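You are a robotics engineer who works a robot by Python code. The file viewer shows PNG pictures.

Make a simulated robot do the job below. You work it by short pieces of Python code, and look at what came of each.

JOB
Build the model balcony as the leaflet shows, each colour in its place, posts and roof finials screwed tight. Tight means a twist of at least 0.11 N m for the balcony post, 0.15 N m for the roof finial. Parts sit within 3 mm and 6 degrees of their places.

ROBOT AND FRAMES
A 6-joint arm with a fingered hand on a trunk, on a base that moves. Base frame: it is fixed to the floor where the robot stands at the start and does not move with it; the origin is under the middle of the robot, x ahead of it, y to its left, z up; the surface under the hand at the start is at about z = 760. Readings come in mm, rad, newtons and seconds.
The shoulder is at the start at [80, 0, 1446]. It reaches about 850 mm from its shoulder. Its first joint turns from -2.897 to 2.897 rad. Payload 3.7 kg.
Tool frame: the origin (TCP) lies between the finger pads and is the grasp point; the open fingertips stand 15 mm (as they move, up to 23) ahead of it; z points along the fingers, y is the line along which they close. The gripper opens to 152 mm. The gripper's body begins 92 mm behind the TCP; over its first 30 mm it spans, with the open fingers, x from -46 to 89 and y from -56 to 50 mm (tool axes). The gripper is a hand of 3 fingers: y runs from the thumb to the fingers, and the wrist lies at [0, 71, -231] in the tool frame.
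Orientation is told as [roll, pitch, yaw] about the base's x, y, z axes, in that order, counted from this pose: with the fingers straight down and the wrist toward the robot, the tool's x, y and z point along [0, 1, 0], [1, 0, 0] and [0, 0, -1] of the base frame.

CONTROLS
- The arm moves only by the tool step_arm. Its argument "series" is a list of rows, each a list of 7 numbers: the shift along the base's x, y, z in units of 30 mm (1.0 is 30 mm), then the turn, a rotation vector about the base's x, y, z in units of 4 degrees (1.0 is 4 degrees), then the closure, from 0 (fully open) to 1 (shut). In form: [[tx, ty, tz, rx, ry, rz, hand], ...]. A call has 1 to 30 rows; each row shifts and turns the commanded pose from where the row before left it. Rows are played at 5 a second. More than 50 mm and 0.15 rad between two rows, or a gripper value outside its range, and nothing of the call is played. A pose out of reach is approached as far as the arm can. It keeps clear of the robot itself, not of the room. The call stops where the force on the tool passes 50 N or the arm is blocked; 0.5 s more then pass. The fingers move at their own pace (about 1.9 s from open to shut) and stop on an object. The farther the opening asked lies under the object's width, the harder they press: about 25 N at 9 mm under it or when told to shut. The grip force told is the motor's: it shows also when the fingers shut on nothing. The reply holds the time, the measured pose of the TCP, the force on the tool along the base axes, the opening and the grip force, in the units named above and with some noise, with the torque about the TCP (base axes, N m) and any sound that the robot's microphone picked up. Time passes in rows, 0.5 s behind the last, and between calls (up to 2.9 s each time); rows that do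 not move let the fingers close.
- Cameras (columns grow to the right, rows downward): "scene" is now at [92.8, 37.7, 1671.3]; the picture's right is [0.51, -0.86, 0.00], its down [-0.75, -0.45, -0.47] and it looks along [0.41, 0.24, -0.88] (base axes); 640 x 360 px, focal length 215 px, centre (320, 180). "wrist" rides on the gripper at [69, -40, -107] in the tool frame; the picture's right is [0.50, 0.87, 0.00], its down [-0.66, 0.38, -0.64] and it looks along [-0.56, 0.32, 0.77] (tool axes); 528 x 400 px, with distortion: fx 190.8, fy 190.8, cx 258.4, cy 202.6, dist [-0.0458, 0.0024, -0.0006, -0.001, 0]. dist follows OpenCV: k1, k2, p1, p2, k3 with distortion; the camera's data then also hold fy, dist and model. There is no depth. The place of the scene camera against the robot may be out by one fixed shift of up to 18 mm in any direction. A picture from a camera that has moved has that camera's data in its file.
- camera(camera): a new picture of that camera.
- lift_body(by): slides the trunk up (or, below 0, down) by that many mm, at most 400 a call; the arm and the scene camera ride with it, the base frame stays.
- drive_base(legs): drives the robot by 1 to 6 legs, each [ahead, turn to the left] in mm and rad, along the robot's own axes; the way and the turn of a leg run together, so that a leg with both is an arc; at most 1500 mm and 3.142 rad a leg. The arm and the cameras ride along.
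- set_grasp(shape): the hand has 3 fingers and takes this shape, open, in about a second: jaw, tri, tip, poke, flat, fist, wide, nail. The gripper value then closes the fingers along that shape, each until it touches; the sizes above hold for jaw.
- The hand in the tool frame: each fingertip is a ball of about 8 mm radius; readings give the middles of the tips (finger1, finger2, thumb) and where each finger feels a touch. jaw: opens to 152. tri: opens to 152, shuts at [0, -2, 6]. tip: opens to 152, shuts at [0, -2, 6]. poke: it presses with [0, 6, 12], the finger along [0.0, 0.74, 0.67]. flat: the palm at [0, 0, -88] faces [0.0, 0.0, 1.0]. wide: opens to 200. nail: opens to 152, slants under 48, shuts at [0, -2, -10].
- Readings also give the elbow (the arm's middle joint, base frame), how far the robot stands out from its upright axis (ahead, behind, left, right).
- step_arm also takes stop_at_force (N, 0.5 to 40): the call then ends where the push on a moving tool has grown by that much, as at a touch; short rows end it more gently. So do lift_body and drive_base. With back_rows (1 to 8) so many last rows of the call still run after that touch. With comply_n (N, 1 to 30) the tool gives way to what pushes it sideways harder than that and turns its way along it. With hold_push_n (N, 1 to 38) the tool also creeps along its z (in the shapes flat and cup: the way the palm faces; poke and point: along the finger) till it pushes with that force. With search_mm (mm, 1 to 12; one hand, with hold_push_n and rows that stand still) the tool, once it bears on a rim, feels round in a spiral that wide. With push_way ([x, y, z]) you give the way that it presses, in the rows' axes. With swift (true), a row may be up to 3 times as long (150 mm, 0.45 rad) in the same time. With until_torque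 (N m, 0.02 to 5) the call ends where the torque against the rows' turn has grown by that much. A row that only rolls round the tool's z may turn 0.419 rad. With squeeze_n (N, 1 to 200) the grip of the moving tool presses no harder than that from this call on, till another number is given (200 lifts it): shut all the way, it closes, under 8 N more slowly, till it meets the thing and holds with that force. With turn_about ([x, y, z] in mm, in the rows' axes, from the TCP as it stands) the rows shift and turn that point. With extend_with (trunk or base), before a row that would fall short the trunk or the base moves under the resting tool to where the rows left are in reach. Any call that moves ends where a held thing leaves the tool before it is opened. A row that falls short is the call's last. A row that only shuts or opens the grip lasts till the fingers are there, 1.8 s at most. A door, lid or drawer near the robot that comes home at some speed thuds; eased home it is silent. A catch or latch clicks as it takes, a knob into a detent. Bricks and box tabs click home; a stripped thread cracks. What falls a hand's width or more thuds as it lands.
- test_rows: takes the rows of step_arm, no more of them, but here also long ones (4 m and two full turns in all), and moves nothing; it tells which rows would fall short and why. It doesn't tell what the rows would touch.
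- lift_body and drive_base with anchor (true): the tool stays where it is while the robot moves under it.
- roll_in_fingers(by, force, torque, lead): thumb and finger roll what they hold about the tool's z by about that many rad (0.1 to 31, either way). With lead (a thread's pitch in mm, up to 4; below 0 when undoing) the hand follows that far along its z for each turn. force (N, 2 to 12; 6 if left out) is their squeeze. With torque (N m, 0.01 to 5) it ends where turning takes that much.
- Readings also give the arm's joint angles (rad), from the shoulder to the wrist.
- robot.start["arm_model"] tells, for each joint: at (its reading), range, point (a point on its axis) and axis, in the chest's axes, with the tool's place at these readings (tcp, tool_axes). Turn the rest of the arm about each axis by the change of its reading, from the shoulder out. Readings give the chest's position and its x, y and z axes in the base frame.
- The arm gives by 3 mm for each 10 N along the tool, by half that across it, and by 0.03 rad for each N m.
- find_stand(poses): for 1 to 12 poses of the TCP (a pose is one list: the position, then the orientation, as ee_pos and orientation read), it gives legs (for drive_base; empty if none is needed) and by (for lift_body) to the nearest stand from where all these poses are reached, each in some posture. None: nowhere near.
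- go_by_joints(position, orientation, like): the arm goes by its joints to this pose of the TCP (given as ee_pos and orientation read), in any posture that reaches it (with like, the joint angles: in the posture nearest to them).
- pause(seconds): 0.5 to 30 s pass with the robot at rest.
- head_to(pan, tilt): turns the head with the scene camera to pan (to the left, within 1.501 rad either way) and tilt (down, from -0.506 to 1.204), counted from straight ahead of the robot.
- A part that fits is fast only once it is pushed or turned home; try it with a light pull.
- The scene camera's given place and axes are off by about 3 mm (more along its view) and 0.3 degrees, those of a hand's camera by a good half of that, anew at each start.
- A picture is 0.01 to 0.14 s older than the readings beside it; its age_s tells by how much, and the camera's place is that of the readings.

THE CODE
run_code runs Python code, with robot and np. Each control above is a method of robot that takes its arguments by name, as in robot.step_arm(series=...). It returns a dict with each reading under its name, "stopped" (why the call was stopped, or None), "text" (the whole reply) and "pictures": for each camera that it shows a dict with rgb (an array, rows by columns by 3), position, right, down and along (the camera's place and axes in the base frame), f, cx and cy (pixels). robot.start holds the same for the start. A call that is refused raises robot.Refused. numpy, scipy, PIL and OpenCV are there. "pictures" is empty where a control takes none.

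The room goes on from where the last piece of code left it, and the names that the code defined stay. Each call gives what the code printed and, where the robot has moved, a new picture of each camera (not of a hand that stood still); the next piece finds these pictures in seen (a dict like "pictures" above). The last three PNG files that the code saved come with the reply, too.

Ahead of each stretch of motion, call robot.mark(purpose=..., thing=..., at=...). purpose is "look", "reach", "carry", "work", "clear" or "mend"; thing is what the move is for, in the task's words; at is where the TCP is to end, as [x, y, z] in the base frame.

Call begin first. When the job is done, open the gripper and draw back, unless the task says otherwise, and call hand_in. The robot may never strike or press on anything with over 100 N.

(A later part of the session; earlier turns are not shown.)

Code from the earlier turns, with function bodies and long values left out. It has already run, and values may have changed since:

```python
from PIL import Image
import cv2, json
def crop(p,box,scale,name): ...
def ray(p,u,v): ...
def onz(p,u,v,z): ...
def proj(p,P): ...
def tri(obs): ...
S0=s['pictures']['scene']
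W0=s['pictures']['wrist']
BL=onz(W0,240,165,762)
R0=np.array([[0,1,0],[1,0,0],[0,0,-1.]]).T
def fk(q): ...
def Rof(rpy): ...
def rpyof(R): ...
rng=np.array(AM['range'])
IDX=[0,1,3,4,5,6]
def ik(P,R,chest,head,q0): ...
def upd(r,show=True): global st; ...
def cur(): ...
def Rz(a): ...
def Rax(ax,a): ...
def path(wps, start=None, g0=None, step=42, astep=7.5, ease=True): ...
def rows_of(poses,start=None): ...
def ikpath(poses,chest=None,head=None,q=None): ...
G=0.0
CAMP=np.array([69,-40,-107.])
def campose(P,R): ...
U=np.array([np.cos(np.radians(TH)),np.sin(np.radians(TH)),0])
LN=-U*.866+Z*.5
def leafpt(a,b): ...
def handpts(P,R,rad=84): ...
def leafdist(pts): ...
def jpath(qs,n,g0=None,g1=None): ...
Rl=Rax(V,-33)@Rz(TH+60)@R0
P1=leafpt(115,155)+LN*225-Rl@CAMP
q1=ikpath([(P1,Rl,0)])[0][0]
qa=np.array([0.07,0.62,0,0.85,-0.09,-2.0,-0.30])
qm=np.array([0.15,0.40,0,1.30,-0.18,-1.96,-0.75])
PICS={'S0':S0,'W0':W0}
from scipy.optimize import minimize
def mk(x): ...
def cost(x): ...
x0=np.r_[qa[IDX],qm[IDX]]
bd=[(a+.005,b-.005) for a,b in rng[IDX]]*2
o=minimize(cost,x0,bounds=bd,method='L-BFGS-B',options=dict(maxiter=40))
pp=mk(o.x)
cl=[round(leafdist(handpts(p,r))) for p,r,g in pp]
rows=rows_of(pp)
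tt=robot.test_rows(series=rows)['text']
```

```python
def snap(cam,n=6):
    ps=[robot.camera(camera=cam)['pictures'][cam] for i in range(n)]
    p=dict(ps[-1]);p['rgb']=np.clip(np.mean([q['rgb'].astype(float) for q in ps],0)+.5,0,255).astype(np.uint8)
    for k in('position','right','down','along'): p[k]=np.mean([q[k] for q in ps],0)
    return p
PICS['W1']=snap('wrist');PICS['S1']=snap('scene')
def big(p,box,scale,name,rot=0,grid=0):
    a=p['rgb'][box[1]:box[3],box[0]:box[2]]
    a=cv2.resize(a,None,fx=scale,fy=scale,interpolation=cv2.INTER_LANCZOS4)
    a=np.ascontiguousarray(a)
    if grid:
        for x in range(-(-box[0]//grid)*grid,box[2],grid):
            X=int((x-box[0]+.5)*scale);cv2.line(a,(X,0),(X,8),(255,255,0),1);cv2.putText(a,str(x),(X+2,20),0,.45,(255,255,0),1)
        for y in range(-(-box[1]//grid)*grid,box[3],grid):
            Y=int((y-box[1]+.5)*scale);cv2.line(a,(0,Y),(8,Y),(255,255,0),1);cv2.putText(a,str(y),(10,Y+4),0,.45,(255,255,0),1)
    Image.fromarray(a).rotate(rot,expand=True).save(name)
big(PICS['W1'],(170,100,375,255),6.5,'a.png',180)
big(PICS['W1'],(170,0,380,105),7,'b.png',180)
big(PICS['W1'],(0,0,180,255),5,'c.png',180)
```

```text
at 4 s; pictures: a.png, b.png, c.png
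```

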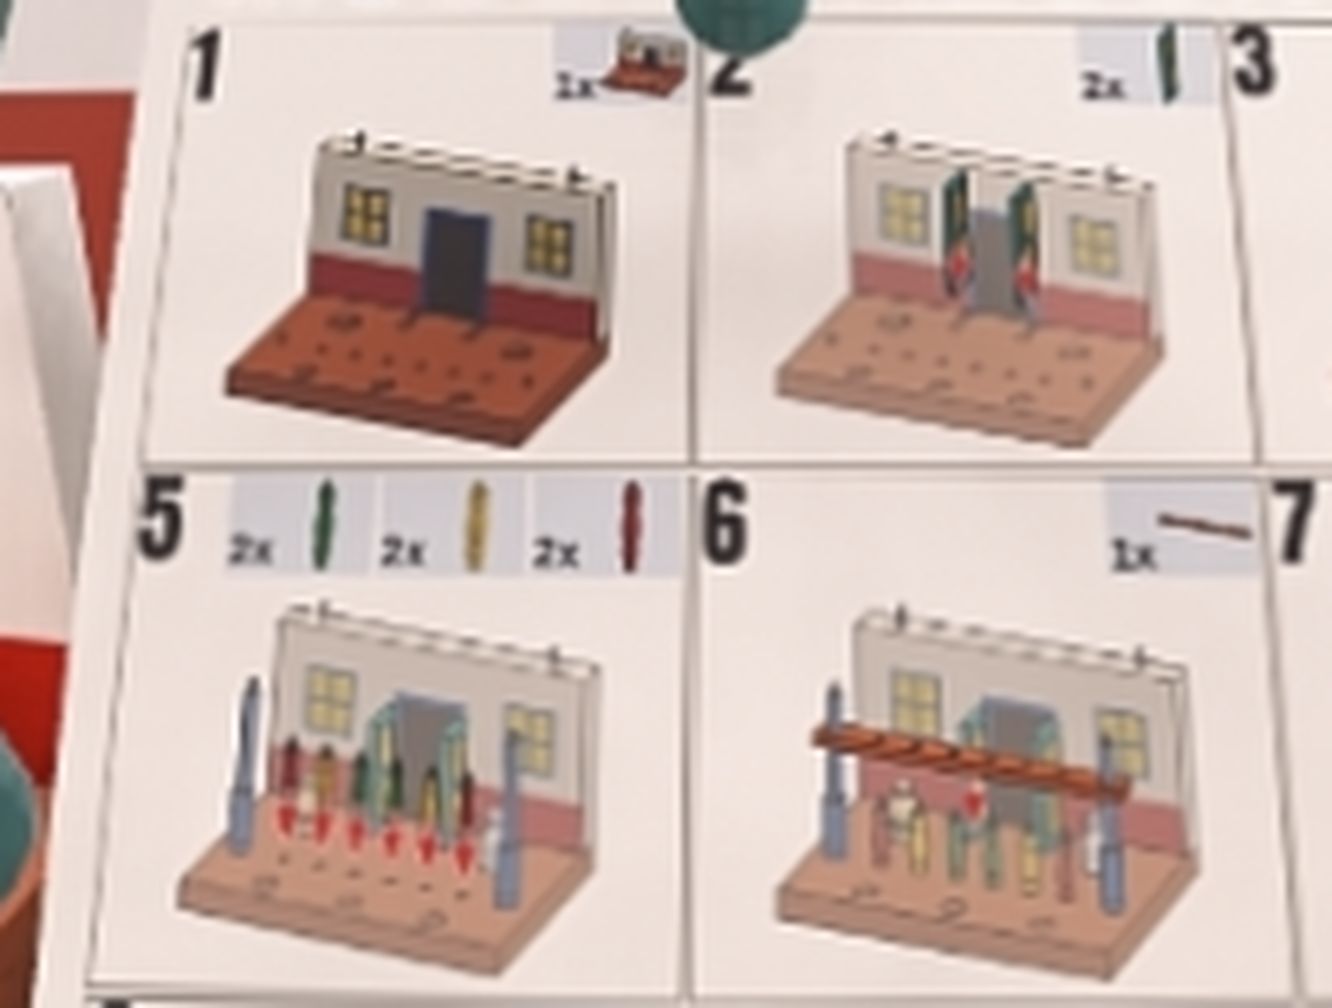

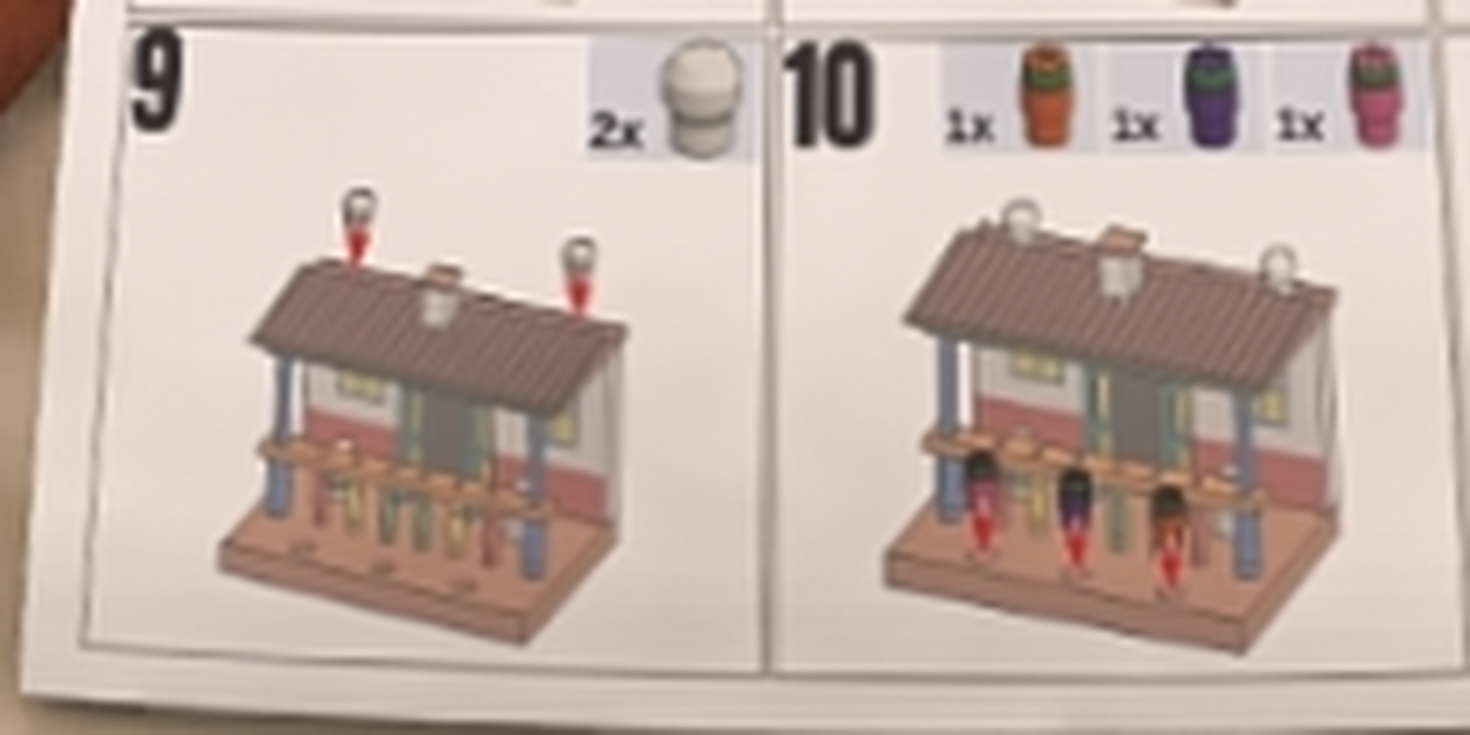

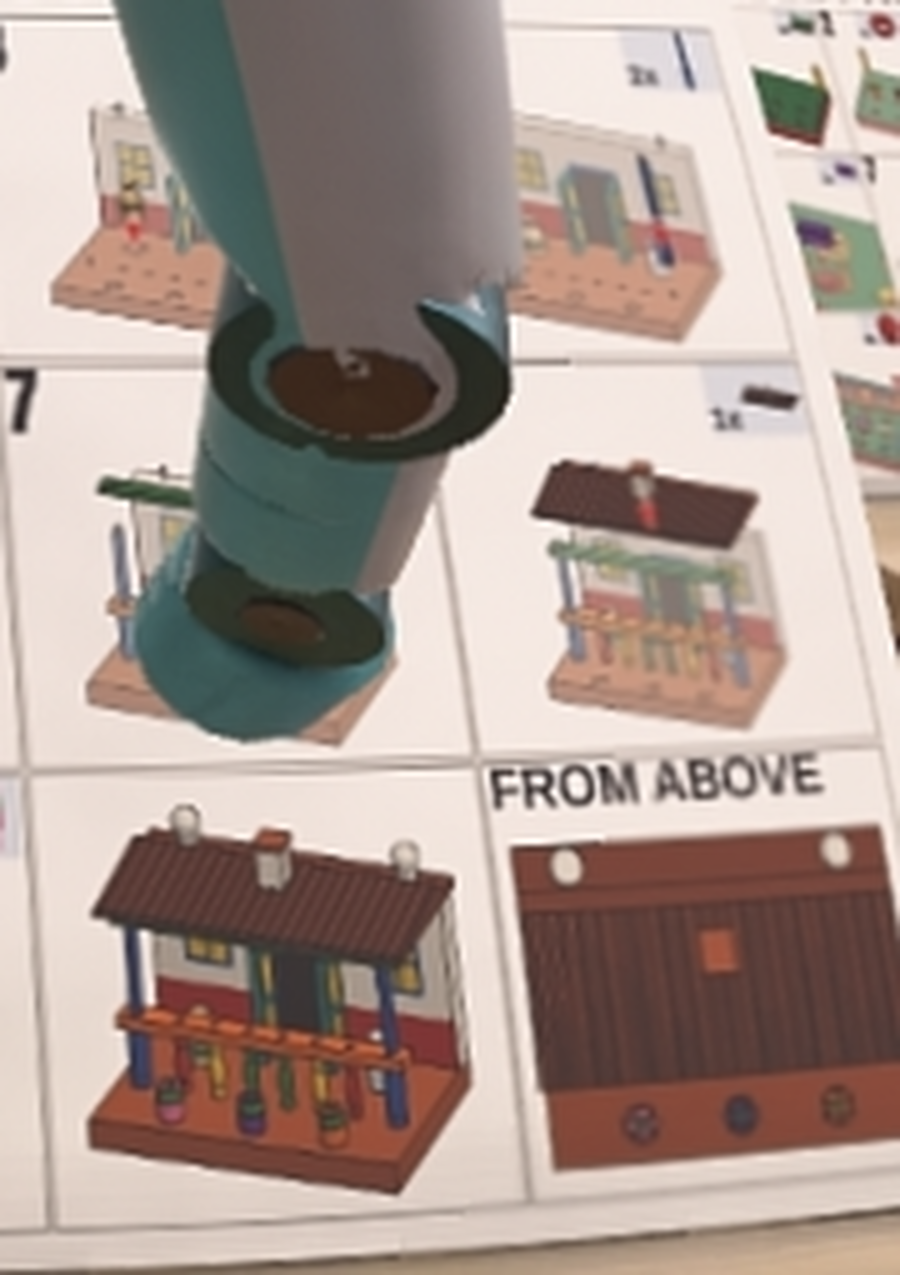

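```python
big(PICS['S1'],(370,115,480,200),12,'a.png',grid=10)
big(PICS['S1'],(260,105,400,220),10,'b.png',grid=10)
big(PICS['W1'],(350,0,528,250),5,'c.png',180)
```

```text
at 4 s; pictures: a.png, b.png, c.png
```

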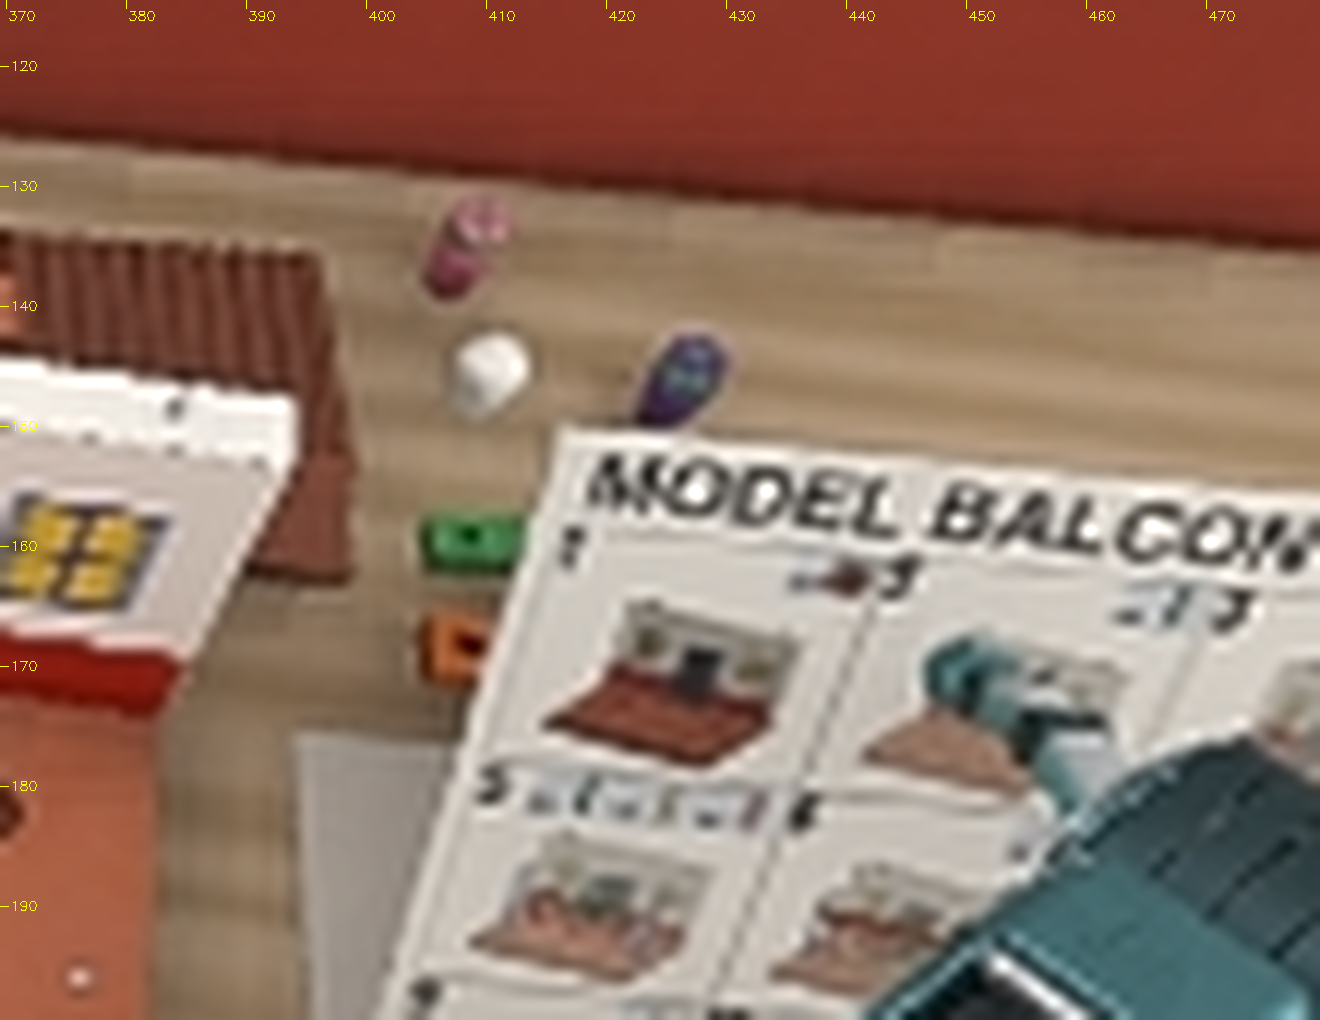

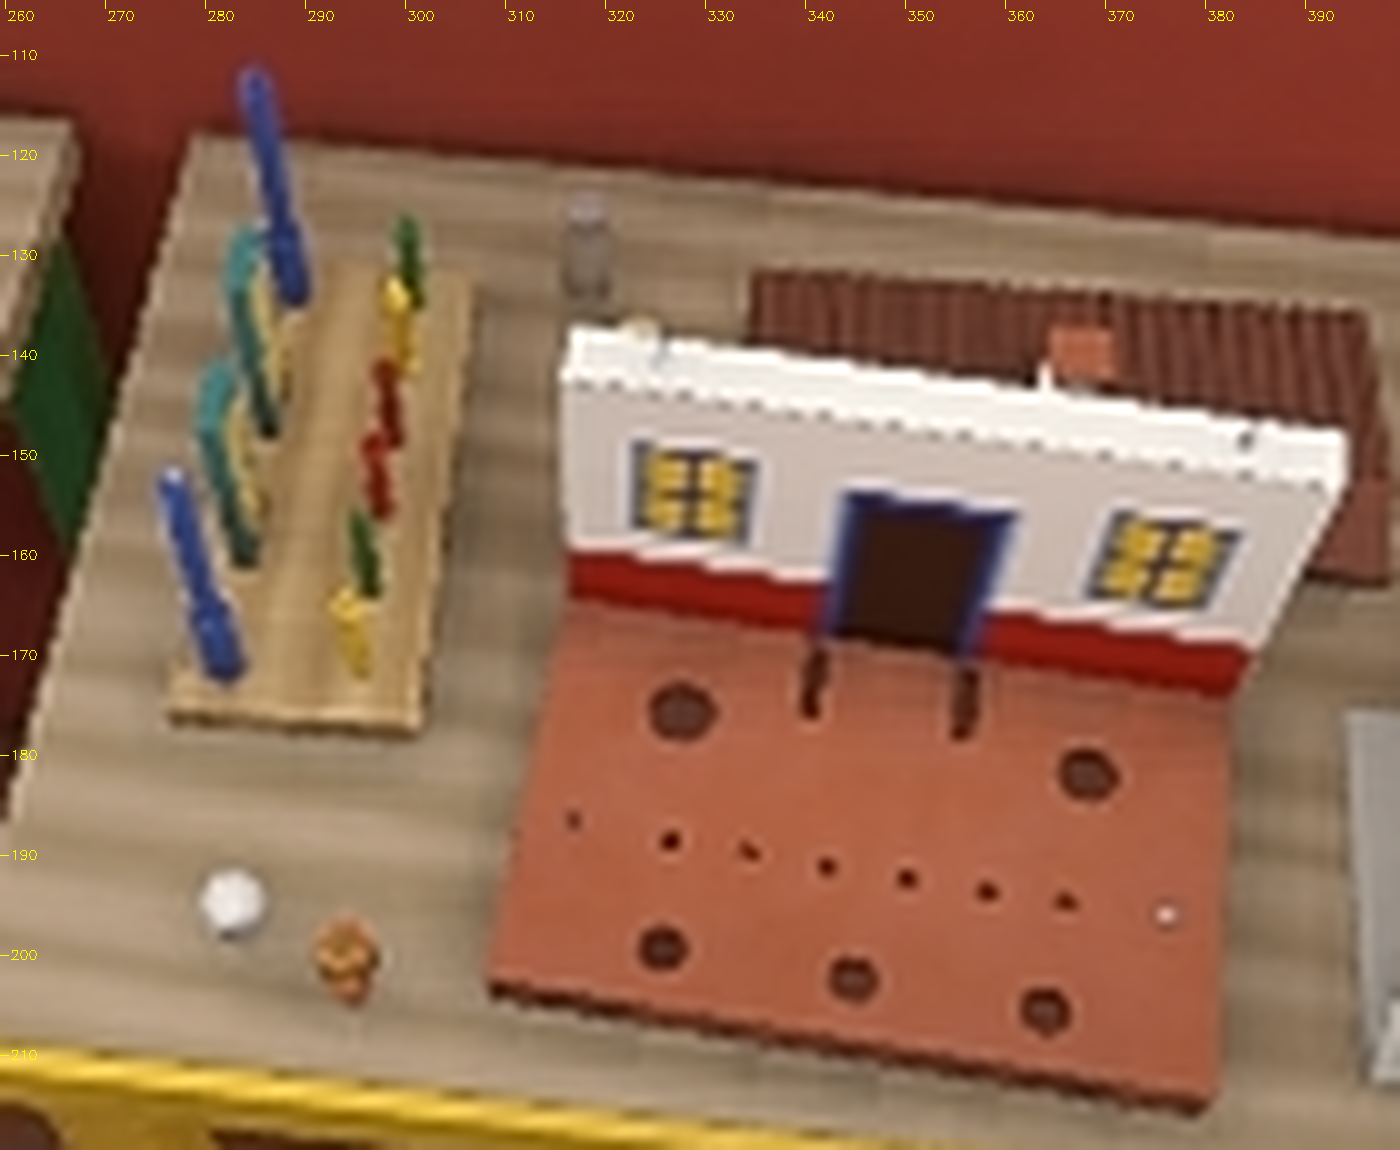

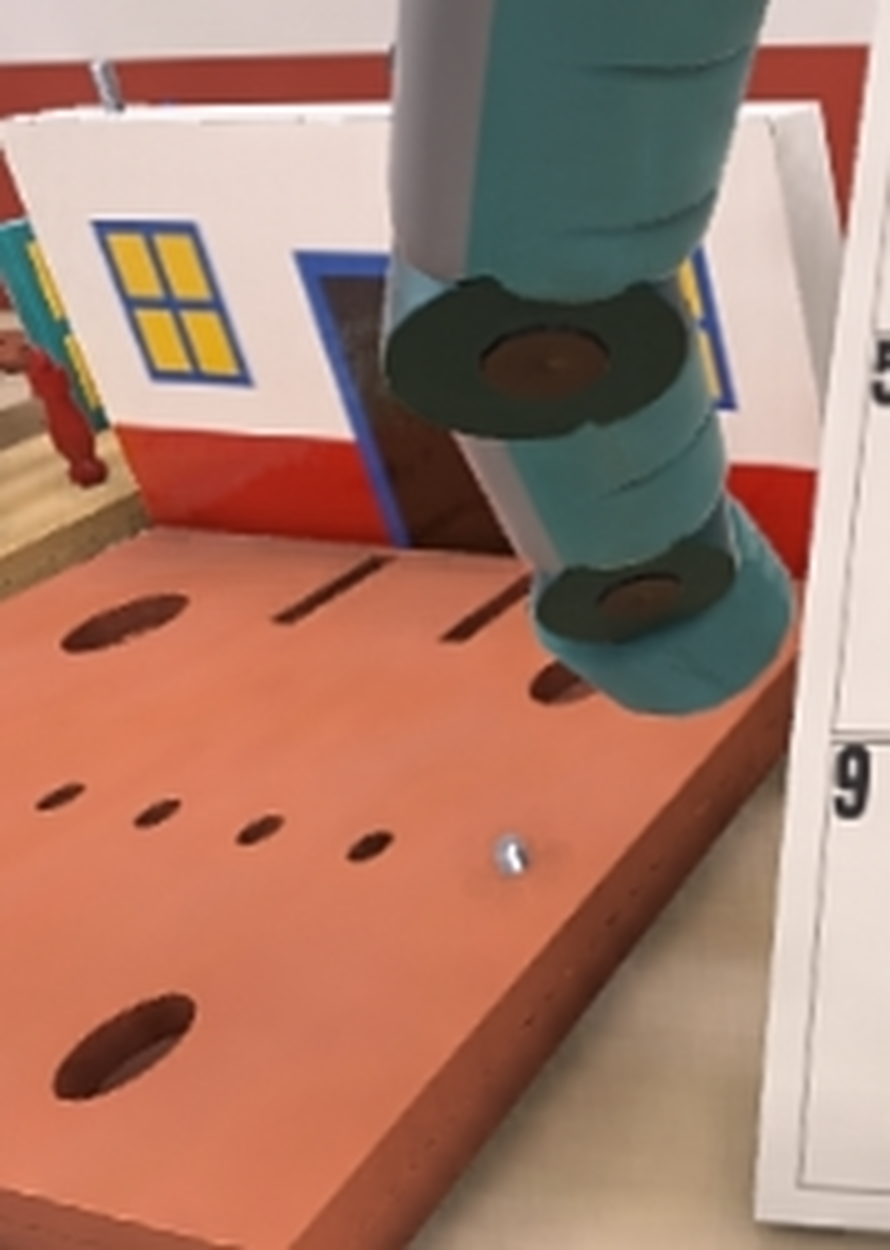

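```python
big(W0,(200,0,460,160),5.5,'a.png',grid=10)
big(PICS['W1'],(360,0,528,240),5.5,'b.png',grid=10)
def blob(p,u,v,r,th=None,dark=True,chan=0):
    a=p['rgb'][...,chan].astype(float) if chan is not None else p['rgb'].astype(float).mean(2)
    x0,y0=max(int(u-r),0),max(int(v-r),0);w=a[y0:int(v+r)+1,x0:int(u+r)+1];k=8
    W=cv2.resize(w,None,fx=k,fy=k,interpolation=cv2.INTER_CUBIC)
    if not dark: W=255-W
    bg=np.median(np.r_[W[0],W[-1],W[:,0],W[:,-1]]);fg=np.percentile(W,4)
    t=bg-(0.4 if th is None else th)*(bg-fg)
    cs,_=cv2.findContours((W<t).astype(np.uint8),cv2.RETR_EXTERNAL,cv2.CHAIN_APPROX_NONE)
    c=max(cs,key=cv2.contourArea)[:,0].astype(float)
    return (c+.5)/k-.5+[x0,y0]
def circ_on(p,c,z):
    P=np.array([onz(p,u,v,z) for u,v in c[::max(1,len(c)//40)]])[:,:2]
    A=np.c_[2*P,np.ones(len(P))];x=np.linalg.lstsq(A,(P**2).sum(1),rcond=None)[0]
    r=np.sqrt(x[2]+x[:2]@x[:2]);return x[:2],r,np.std(np.linalg.norm(P-x[:2],axis=1))
W1=PICS['W1']
F={'b6':((300,63,10),(454,81,8)),'b5':((311,18,11),(476,84,8)),'potR':((250,46,19),(503,41,19))}
for k,(a,b) in F.items():
    c0=blob(W0,*a);c1=blob(W1,*b)
    for z in(775,785,795):print(k,z,[np.round(x,1) for x in circ_on(W0,c0,z)],[np.round(x,1) for x in circ_on(W1,c1,z)])
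```

```text
b6 775 [array([544.4,  52.3]), np.float64(5.2), np.float64(0.1)] [array([541.8,  69.2]), np.float64(5.1), np.float64(0.2)]
b6 785 [array([542.6,  51.9]), np.float64(5.0), np.float64(0.1)] [array([539.6,  55.4]), np.float64(4.9), np.float64(0.2)]
b6 795 [array([540.7,  51.5]), np.float64(4.8), np.float64(0.1)] [array([537.4,  41.6]), np.float64(4.7), np.float64(0.2)]
b5 775 [array([530.8,  87.6]), np.float64(5.2), np.float64(0.1)] [array([528. , 104.4]), np.float64(5.2), np.float64(0.2)]
b5 785 [array([529.6,  85.8]), np.float64(5.0), np.float64(0.1)] [array([526.4,  89.1]), np.float64(5.0), np.float64(0.2)]
b5 795 [array([528.3,  84. ]), np.float64(4.8), np.float64(0.1)] [array([524.7,  73.8]), np.float64(4.7), np.float64(0.2)]
potR 775 [array([490.4,  37. ]), np.float64(12.2), np.float64(0.1)] [array([487.7,  54.4]), np.float64(12.1), np.float64(0.2)]
potR 785 [array([490.7,  37.2]), np.float64(11.7), np.float64(0.1)] [array([487.8,  41.3]), np.float64(11.6), np.float64(0.2)]
potR 795 [array([491. ,  37.4]), np.float64(11.2), np.float64(0.1)] [array([487.9,  28.1]), np.float64(11.0), np.float64(0.1)]
at 4 s; pictures: a.png, b.png
```

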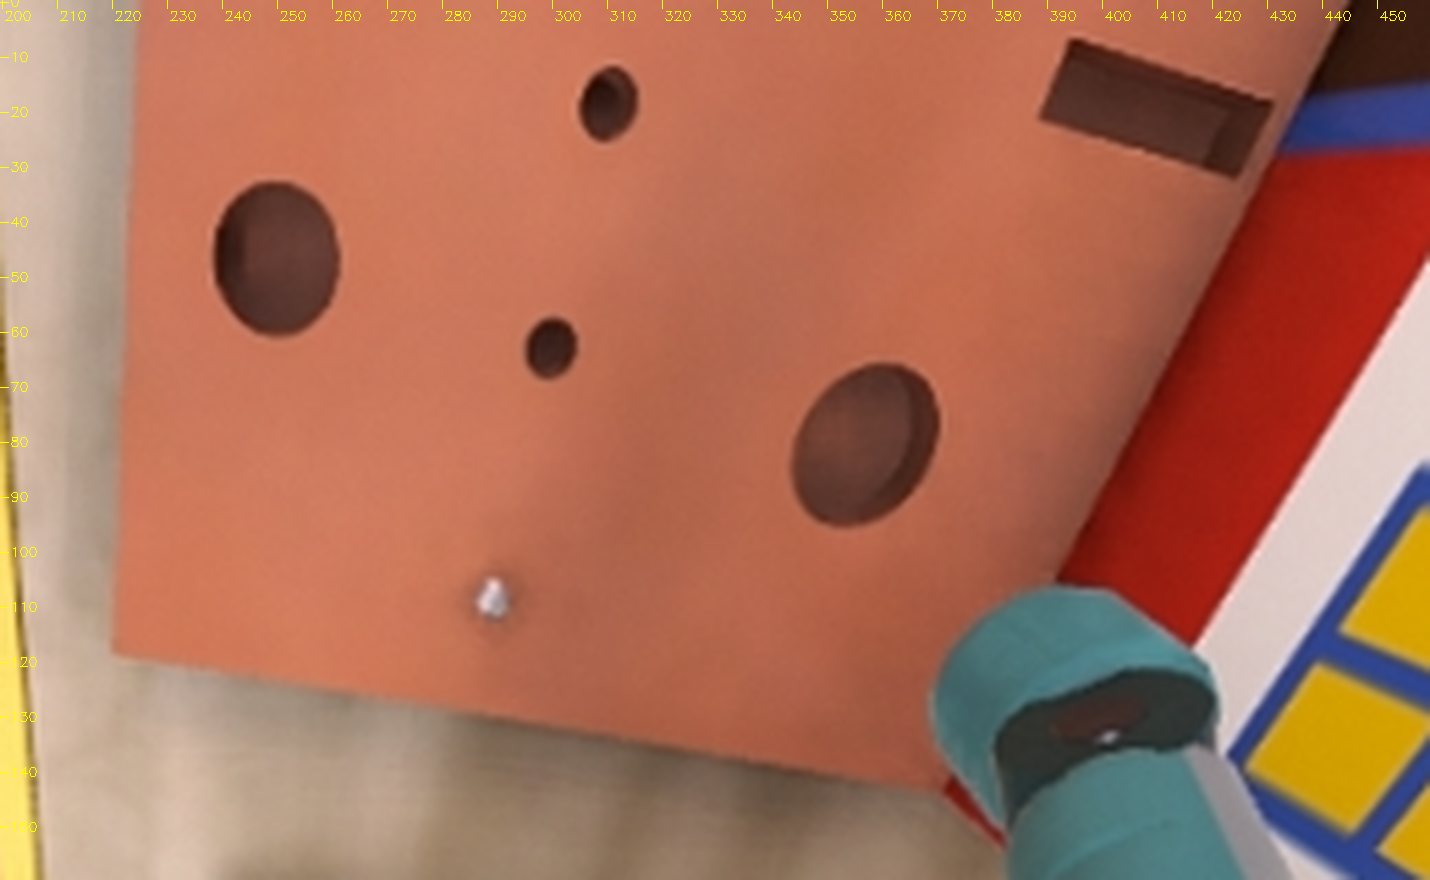

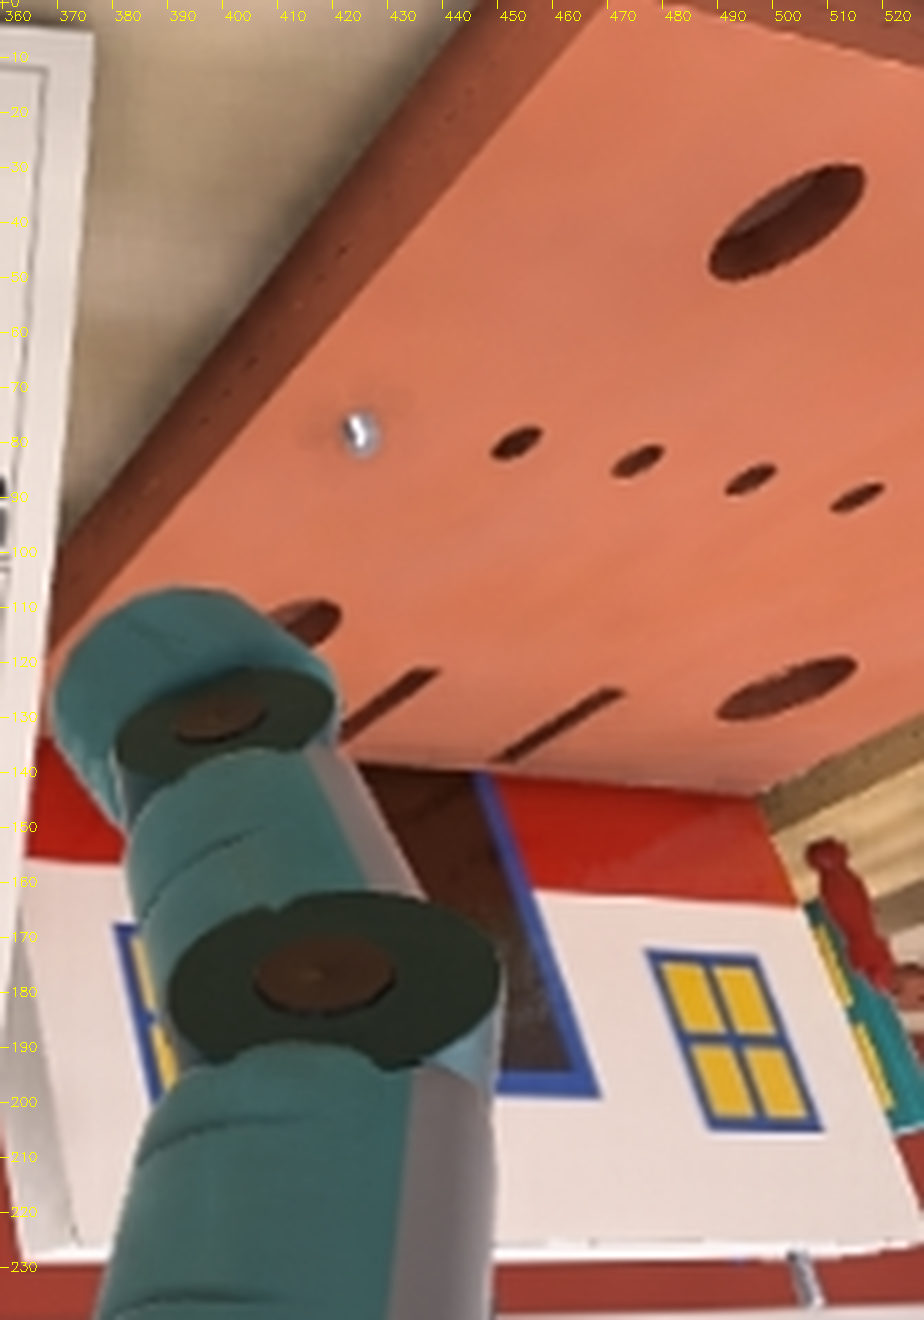

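```python
def go(wps,show=True,check=True,step=42,astep=7.5,ease=True,start=None,g0=None,**kw):
    global G
    pp=path(wps,start=start,step=step,astep=astep,ease=ease,g0=g0);rows=rows_of(pp,start=start)
    if check:
        t=robot.test_rows(series=rows[:30])['text']
        if 'every row' not in t: print('NOT MOVED:',t);return None
    r=None
    for i in range(0,len(rows),30):
        r=upd(robot.step_arm(series=rows[i:i+30],**kw),show)
        if r['stopped']:break
    G=wps[-1][2];return r
C=leafpt(250,205)+LN*205;P2=C-Rl@CAMP
print(P2,proj(campose(P2,Rl),[leafpt(205,175),leafpt(305,175),leafpt(205,262),leafpt(305,262)]),leafdist(handpts(P2,Rl)),ikpath([(P2,Rl,0)]))
pp=path([(P2,Rl,0)]);print(robot.test_rows(series=rows_of(pp))['text'])
# refine the leaflet plane: bottom-left corner and top-left corner
print(tri([(W0,240,165),(W1,376.3,6.3)]),BL, proj(W1,[leafpt(0,301)]))
```

```text
[ 698.9 -305.3  995.7] [[302.5 128.4]
 [204.5 128.4]
 [298.7 210.7]
 [209.2 210.7]] 29.968739028786885 [(array([ 0.5,  1.1,  0. ,  0.2, -0.3, -0.7, -1.6]), np.float64(20.861177935068916))]
would fall short: row 4, 5 (row 4: the arm is stretched; short by 11.0 mm and 0.0 rad; the last pose is in reach with the trunk moved by -100.0 mm; with extend_with the robot looks for a place from which the rows are in reach)
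fingertips at the last pose, as now bent (base frame): [[638.0, -253.0, 969.0], [764.0, -274.0, 1038.0], [700.0, -385.0, 969.0]]
(array([543.7, -98.1, 766.5]), [2.3, 2.3]) [ 546.8 -100.8  762. ] [[344.7 270.5]]
at 4 s; pictures: scene, wrist
```

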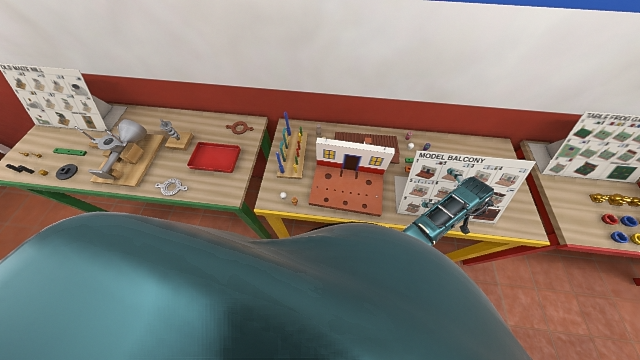

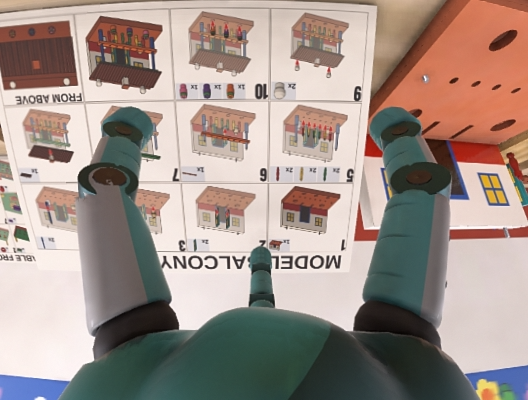

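```python
C=leafpt(222,205)+LN*213;P2=C-Rl@CAMP
print(P2,leafdist(handpts(P2,Rl)),ikpath([(P2,Rl,0)]))
robot.mark(purpose='look',thing='leaflet',at=P2.tolist())
r=go([(P2,Rl,0)])
if r:
    PICS['W2']=snap('wrist');PICS['S2']=snap('scene')
    big(PICS['W2'],(160,120,300,225),10,'a.png',180)
    big(PICS['W2'],(160,10,380,135),6.5,'b.png',180)
```

```text
[ 680.7 -282.9  999.7] 37.96838702878702 [(array([ 0.5,  1. ,  0. ,  0.4, -0.3, -0.9, -1.7]), np.float64(2.601906542627251e-13))]
t 4.8 pos [679.9, -283.6, 1000.5] rpy [-29.7 -16.   89.7] F [0.2, -0.3, -0.3] T [-0.02, 0.01, -0.03] w 152.0 gf 0.0 stop: None
at 5 s; pictures: scene, wrist, a.png, b.png
```

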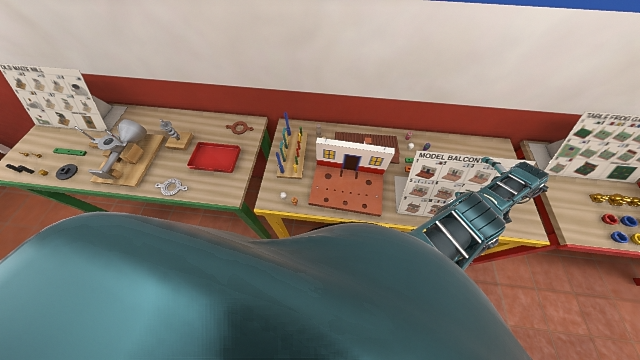

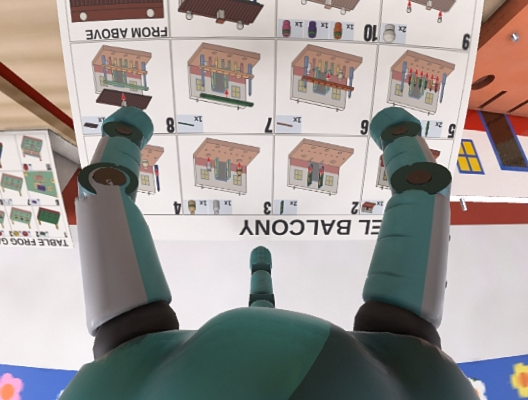

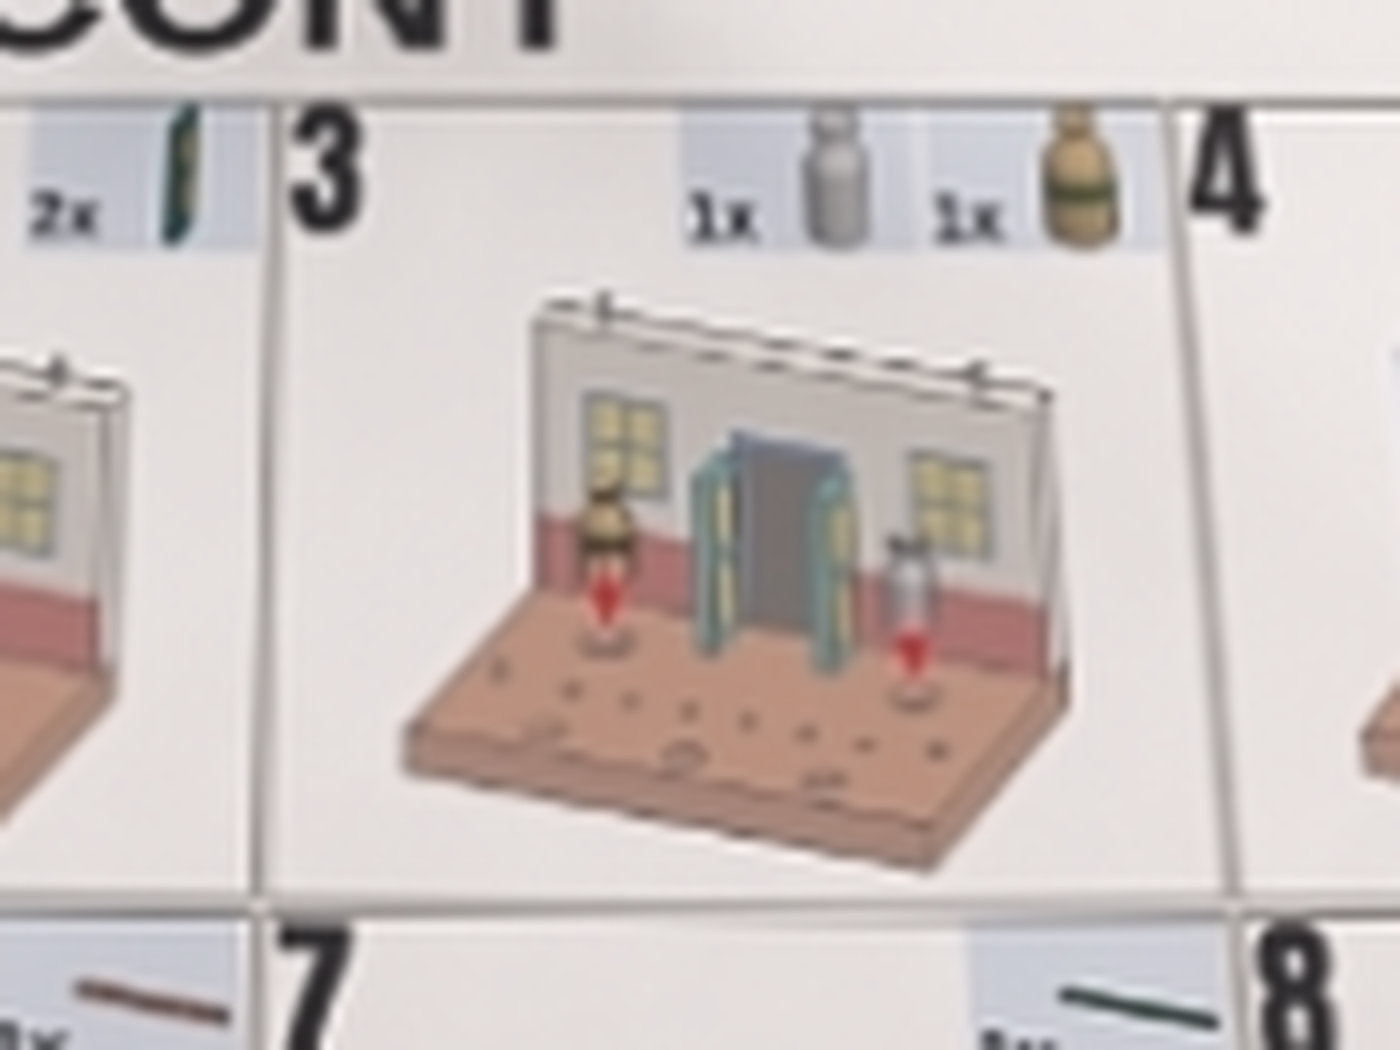

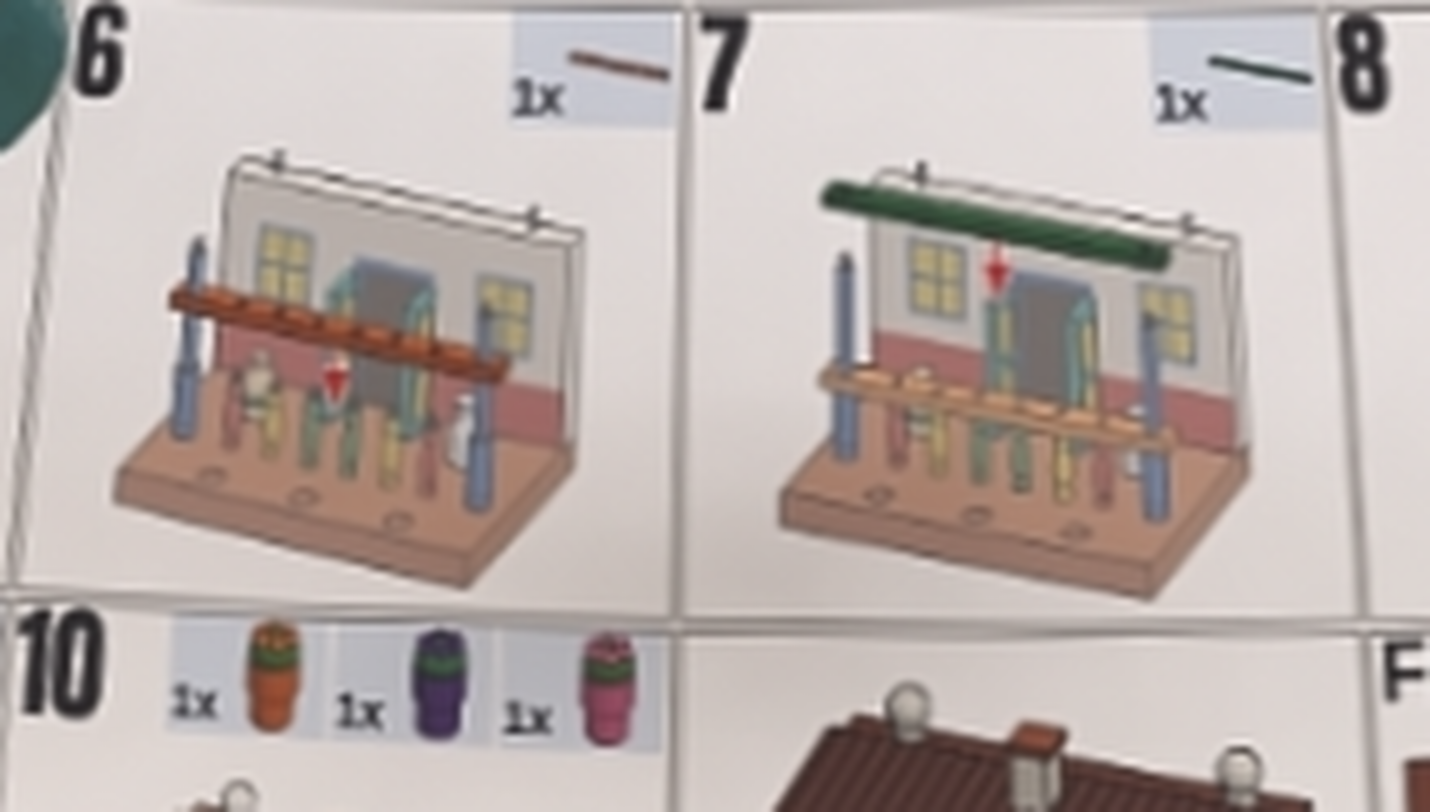

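```python
S1=PICS['S1'];ZB=787.5
def cen(p,u,v,r,z,**k): return np.r_[circ_on(p,blob(p,u,v,r,**k),z)[0],z]
wb={'b6':cen(W0,300,63,10,ZB),'b5':cen(W0,311,18,11,ZB),'potR':cen(W0,250,46,19,ZB),'bigR':cen(W0,357,80,20,ZB)}
w1={'b6':cen(W1,454,81,8,ZB),'b5':cen(W1,476,84,8,ZB),'b4':cen(W1,496,87,7,ZB),'b3':cen(W1,515,90,7,ZB),'potR':cen(W1,503,41,19,ZB),'bigL':cen(W1,502,125,16,ZB)}
print(wb,w1,circ_on(W0,blob(W0,357,80,20),ZB))
print('slot',[onz(W0,u,v,ZB) for u,v in[(388.5,21),(394.3,6.5),(431.5,18),(424.5,32.3)]],'corner',onz(W0,220,118.5,ZB),'wall',onz(W0,370,143,ZB),onz(W0,443,0,ZB))
sp={'b1':(326.5,188.5),'b2':(334.5,189.7),'b3':(342.2,191.2),'b4':(350.2,192.4),'b5':(358.3,193.7),'b6':(366.2,194.7),'potL':(325.8,199.3),'potM':(344.8,202.5),'potR':(364,205.6),'bigL':(327.8,175.8),'bigR':(368.3,182.2)}
sc={k:cen(S1,u,v,3.5 if k[1].isdigit() else 5,ZB) for k,(u,v) in sp.items()}
for k in sc: print(k,sc[k],wb[k]-sc[k] if k in wb else '',w1[k]-sc[k] if k in w1 else '')
```

```text
{'b6': array([542.1,  51.8, 787.5]), 'b5': array([529.2,  85.3, 787.5]), 'potR': array([490.8,  37.2, 787.5]), 'bigR': array([606.4,  71.1, 787.5])} {'b6': array([539. ,  51.9, 787.5]), 'b5': array([526. ,  85.3, 787.5]), 'b4': array([513.1, 118.5, 787.5]), 'b3': array([500.4, 151.9, 787.5]), 'potR': array([487.9,  38. , 787.5]), 'bigL': array([535.1, 246.4, 787.5])} (array([606.4,  71.1]), np.float64(14.511159475108288), np.float64(0.10694357722405581))
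slot [array([594.4, 123.9, 787.5]), array([590.5, 133.9, 787.5]), array([628.4, 148.8, 787.5]), array([632.4, 138.2, 787.5])] corner [492.5 -42.1 787.5] wall [676.9  29.9 787.5] [625.8 162.9 787.5]
b1 [478.5 234.3 787.5]  
b2 [492.1 201.2 787.5]  
b3 [503.5 166.2 787.5]  [ -3.1 -14.3   0. ]
b4 [516.9 132.6 787.5]  [ -3.7 -14.1   0. ]
b5 [530.   99.  787.5] [ -0.8 -13.7   0. ] [ -4.1 -13.7   0. ]
b6 [543.7  66.6 787.5] [ -1.5 -14.8   0. ] [ -4.6 -14.7   0. ]
potL [430.6 210.5 787.5]  
potM [461.1 130.9 787.5]  
potR [491.3  51.7 787.5] [ -0.6 -14.5   0. ] [ -3.5 -13.7   0. ]
bigL [540.1 263.8 787.5]  [ -5.  -17.4   0. ]
bigR [607.9  85.5 787.5] [ -1.5 -14.4   0. ]
at 5 s; pictures: none, as the robot has not moved
```

```python
SSH=np.array([-2.5,-14.3,0])
def fixs(p):
    q=dict(p);q['position']=np.array(p['position'])+SSH;return q
S1f=fixs(S1)
MA=21.1;MO=np.array([508.3,135.4,0])
def setM(o,a):
    global MO,MA,MU,MV,RM
    MO=np.array([o[0],o[1],0.]);MA=a;RM=Rz(a);MU=RM[:,0];MV=RM[:,1]
setM(MO,MA)
def toM(P): return (np.array(P,float)-MO)@RM
def fromM(*p): return MO+RM@np.array(p[0] if len(p)==1 else p,float)
for k in sc: print(k,toM(sc[k]+SSH))
print('slot',[toM(onz(W0,u,v,ZB)) for u,v in[(388.5,21),(394.3,6.5),(431.5,18),(424.5,32.3)]],'corner',toM(onz(W0,220,118.5,ZB)),'wall',toM(onz(W0,370,143,ZB)),toM(onz(W0,443,0,ZB)))
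def vert(p,b,t,zb):
    B=onz(p,*b,zb);o,d=ray(p,*t);s_=((B-o)[:2]@d[:2])/(d[:2]@d[:2]);return toM(B),round((o+s_*d)[2],1)
ZR=778
for n,(b,t,zb) in dict(post1=((282.2,171),(276.8,152.3),ZR),post2=((288.8,133.7),(285,112),ZR),sh1front=((284.2,161),(280.3,147.5),ZR),sh2front=((286.3,148),(283.5,132.5),ZR),y1=((295.6,171.3),(294,165),ZR),g1=((296.6,163.5),(295.5,156),ZR),r1=((297.8,155.7),(297,148.5),ZR),r2=((299,148.5),(298.2,141),ZR),y2=((300,141),(299.3,133),ZR),g2=((301,134.5),(300.2,126.5),ZR),churn=((318.3,132.5),(318.2,125.5),760),fin1=((283.5,196.5),(282.8,194.5),760),orange=((294.8,203),(294.1,199),760),pink=((406.5,137.6),(409.8,132.8),760),fin2=((409,147.5),(410.8,145),760),purple=((424.3,149),(427.8,144.5),760),wallL=((316.5,164.5),(315.7,142.3),ZB),wallR=((382.5,174.3),(392.5,153.5),ZB)).items():
    print(n,*vert(S1f,b,t,zb))
for n,(u,v,z) in dict(rFL=(276.3,175.8,ZR),rFR=(301.8,177.2,ZR),rBR=(307,132,ZR),roofBL=(334.7,131.5,790),roofBR=(396,135.8,790),roofFR=(398.8,163,765),chim=(367.5,139.7,830),green=(408.7,159.2,775),orangeR=(408.7,168.3,772),tFL=(255,208,760),tFR=(548,240,760),tBL=(279,118,760)).items(): print(n,toM(onz(S1f,u,v,z)))
print('leaf',toM(BL),toM(leafpt(0,301)),toM(leafpt(409,301)),'robot',toM([0,0,0]))
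print('rail in W0',[toM(onz(W0,u,v,772)) for u,v in [(364,211),(354,227.5),(348,239),(341,249)]])
```

```text
b1 [  0.3  90.6 787.5]
b2 [  1.1  54.8 787.5]
b3 [ -0.9  18.  787.5]
b4 [ -0.5 -18.1 787.5]
b5 [ -0.3 -54.2 787.5]
b6 [  0.7 -89.3 787.5]
potL [-52.9  85.6 787.5]
potM [-53.1   0.4 787.5]
potR [-53.5 -84.4 787.5]
bigL [ 68.5  95.9 787.5]
bigR [ 67.5 -94.8 787.5]
slot [array([ 76.2, -41.8, 787.5]), array([ 76.2, -31. , 787.5]), array([116.8, -30.7, 787.5]), array([116.8, -42. , 787.5])] corner [ -78.7 -160.   787.5] wall [ 119.3 -159.2  787.5] [119.5 -16.6 787.5]
post1 [ 61.4 316.6 778. ] 930.9
post2 [291.8 340.6 778. ] 931.3
sh1front [118.9 321.4 778. ] 888.5
sh2front [198.  330.6 778. ] 895.8
y1 [ 70.9 252.6 778. ] 835.2
g1 [115.2 257.7 778. ] 842.1
r1 [161.5 262.1 778. ] 837.5
r2 [206.1 265.9 778. ] 838.3
y2 [254.2 271.2 778. ] 840.4
g2 [297.6 275.3 778. ] 839.3
churn [342.2 190.  760. ] 814.8
fin1 [-60.5 281.4 760. ] 782.1
orange [-83.  222.7 760. ] 804.7
pink [ 388.8 -283.5  760. ] 800.5
fin2 [ 324.  -295.3  760. ] 782.1
purple [ 327.9 -373.7  760. ] 798.8
wallL [120.3 159.1 787.5] 958.8
wallR [ 120.  -158.2  787.5] 954.6
rFL [ 30.8 337.5 778. ]
rFR [ 44.2 216.3 778. ]
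rBR [319.9 247.3 778. ]
roofBL [338.4 100.9 790. ]
roofBR [ 364.6 -218.8  790. ]
roofFR [ 213.6 -241.2  765. ]
chim [279.4 -68.4 830. ]
green [ 237.8 -286.7  775. ]
orangeR [ 185.8 -286.7  772. ]
tFL [-137.2  393.4  760. ]
tFR [ -63.3 -857.2  760. ]
tBL [408.5 428.9 760. ]
leaf [ -49.1 -234.2  762. ] [ 101.  -223.2 1022.7] [ 131.  -631.1 1022.7] robot [-523.    56.7    0. ]
rail in W0 [array([ 187.5, -287.6,  772. ]), array([ 190.3, -332.7,  772. ]), array([ 194.8, -368.5,  772. ]), array([ 195.2, -404. ,  772. ])]
at 5 s; pictures: none, as the robot has not moved
```

```python
for z in (150,250,350): print(z,[onz(W0,u,v,z)[:2].round().tolist() for u,v in[(186,0),(184,25),(165,55),(130,68),(100,64),(60,40),(27,0)]])
print('edge',[toM(onz(W0,u,v,760)) for u,v in[(196,0),(203,120),(213,240),(220,310)]],[toM(onz(W0,u,v,760)) for u,v in[(186,0),(199,120),(210,240)]])
big(W0,(0,0,230,130),6,'a.png',grid=20)
def RT(psi): return Rz(MA+psi)@R0
def pose(m,psi): return np.r_[fromM(m),rpyof(RT(psi))].tolist()
for name,ps in dict(left=[pose((138,323,880),90),pose((217,333,880),90),pose((96,36,890),90),pose((96,-36,890),90),pose((342,190,800),120),pose((292,341,900),90),pose((0,-138,900),90),pose((0,0,830),90)],right=[pose((198,-424,770),90),pose((252,-424,770),90),pose((389,-283,790),120)]).items():
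    print(name,robot.find_stand(poses=ps)['text'])
```

```text
150 [[228.0, 34.0], [242.0, -32.0], [206.0, -150.0], [95.0, -257.0], [-13.0, -299.0], [-157.0, -287.0], [-263.0, -213.0]]
250 [[259.0, 35.0], [272.0, -23.0], [239.0, -128.0], [141.0, -223.0], [45.0, -260.0], [-83.0, -250.0], [-177.0, -184.0]]
350 [[290.0, 36.0], [301.0, -15.0], [273.0, -107.0], [186.0, -189.0], [103.0, -222.0], [-8.0, -212.0], [-90.0, -155.0]]
edge [array([-111.1,  -54.7,  760. ]), array([-105.7, -174. ,  760. ]), array([ -91.1, -430.8,  760. ]), array([ -66.8, -832.6,  760. ])] [array([-121.1,  -56. ,  760. ]), array([-111.1, -174.8,  760. ]), array([ -97.7, -431.9,  760. ])]
left legs: None
by: None
right legs: [[375.0, 0.0]]
by: -300.0
at 5 s; pictures: scene, wrist, a.png
```

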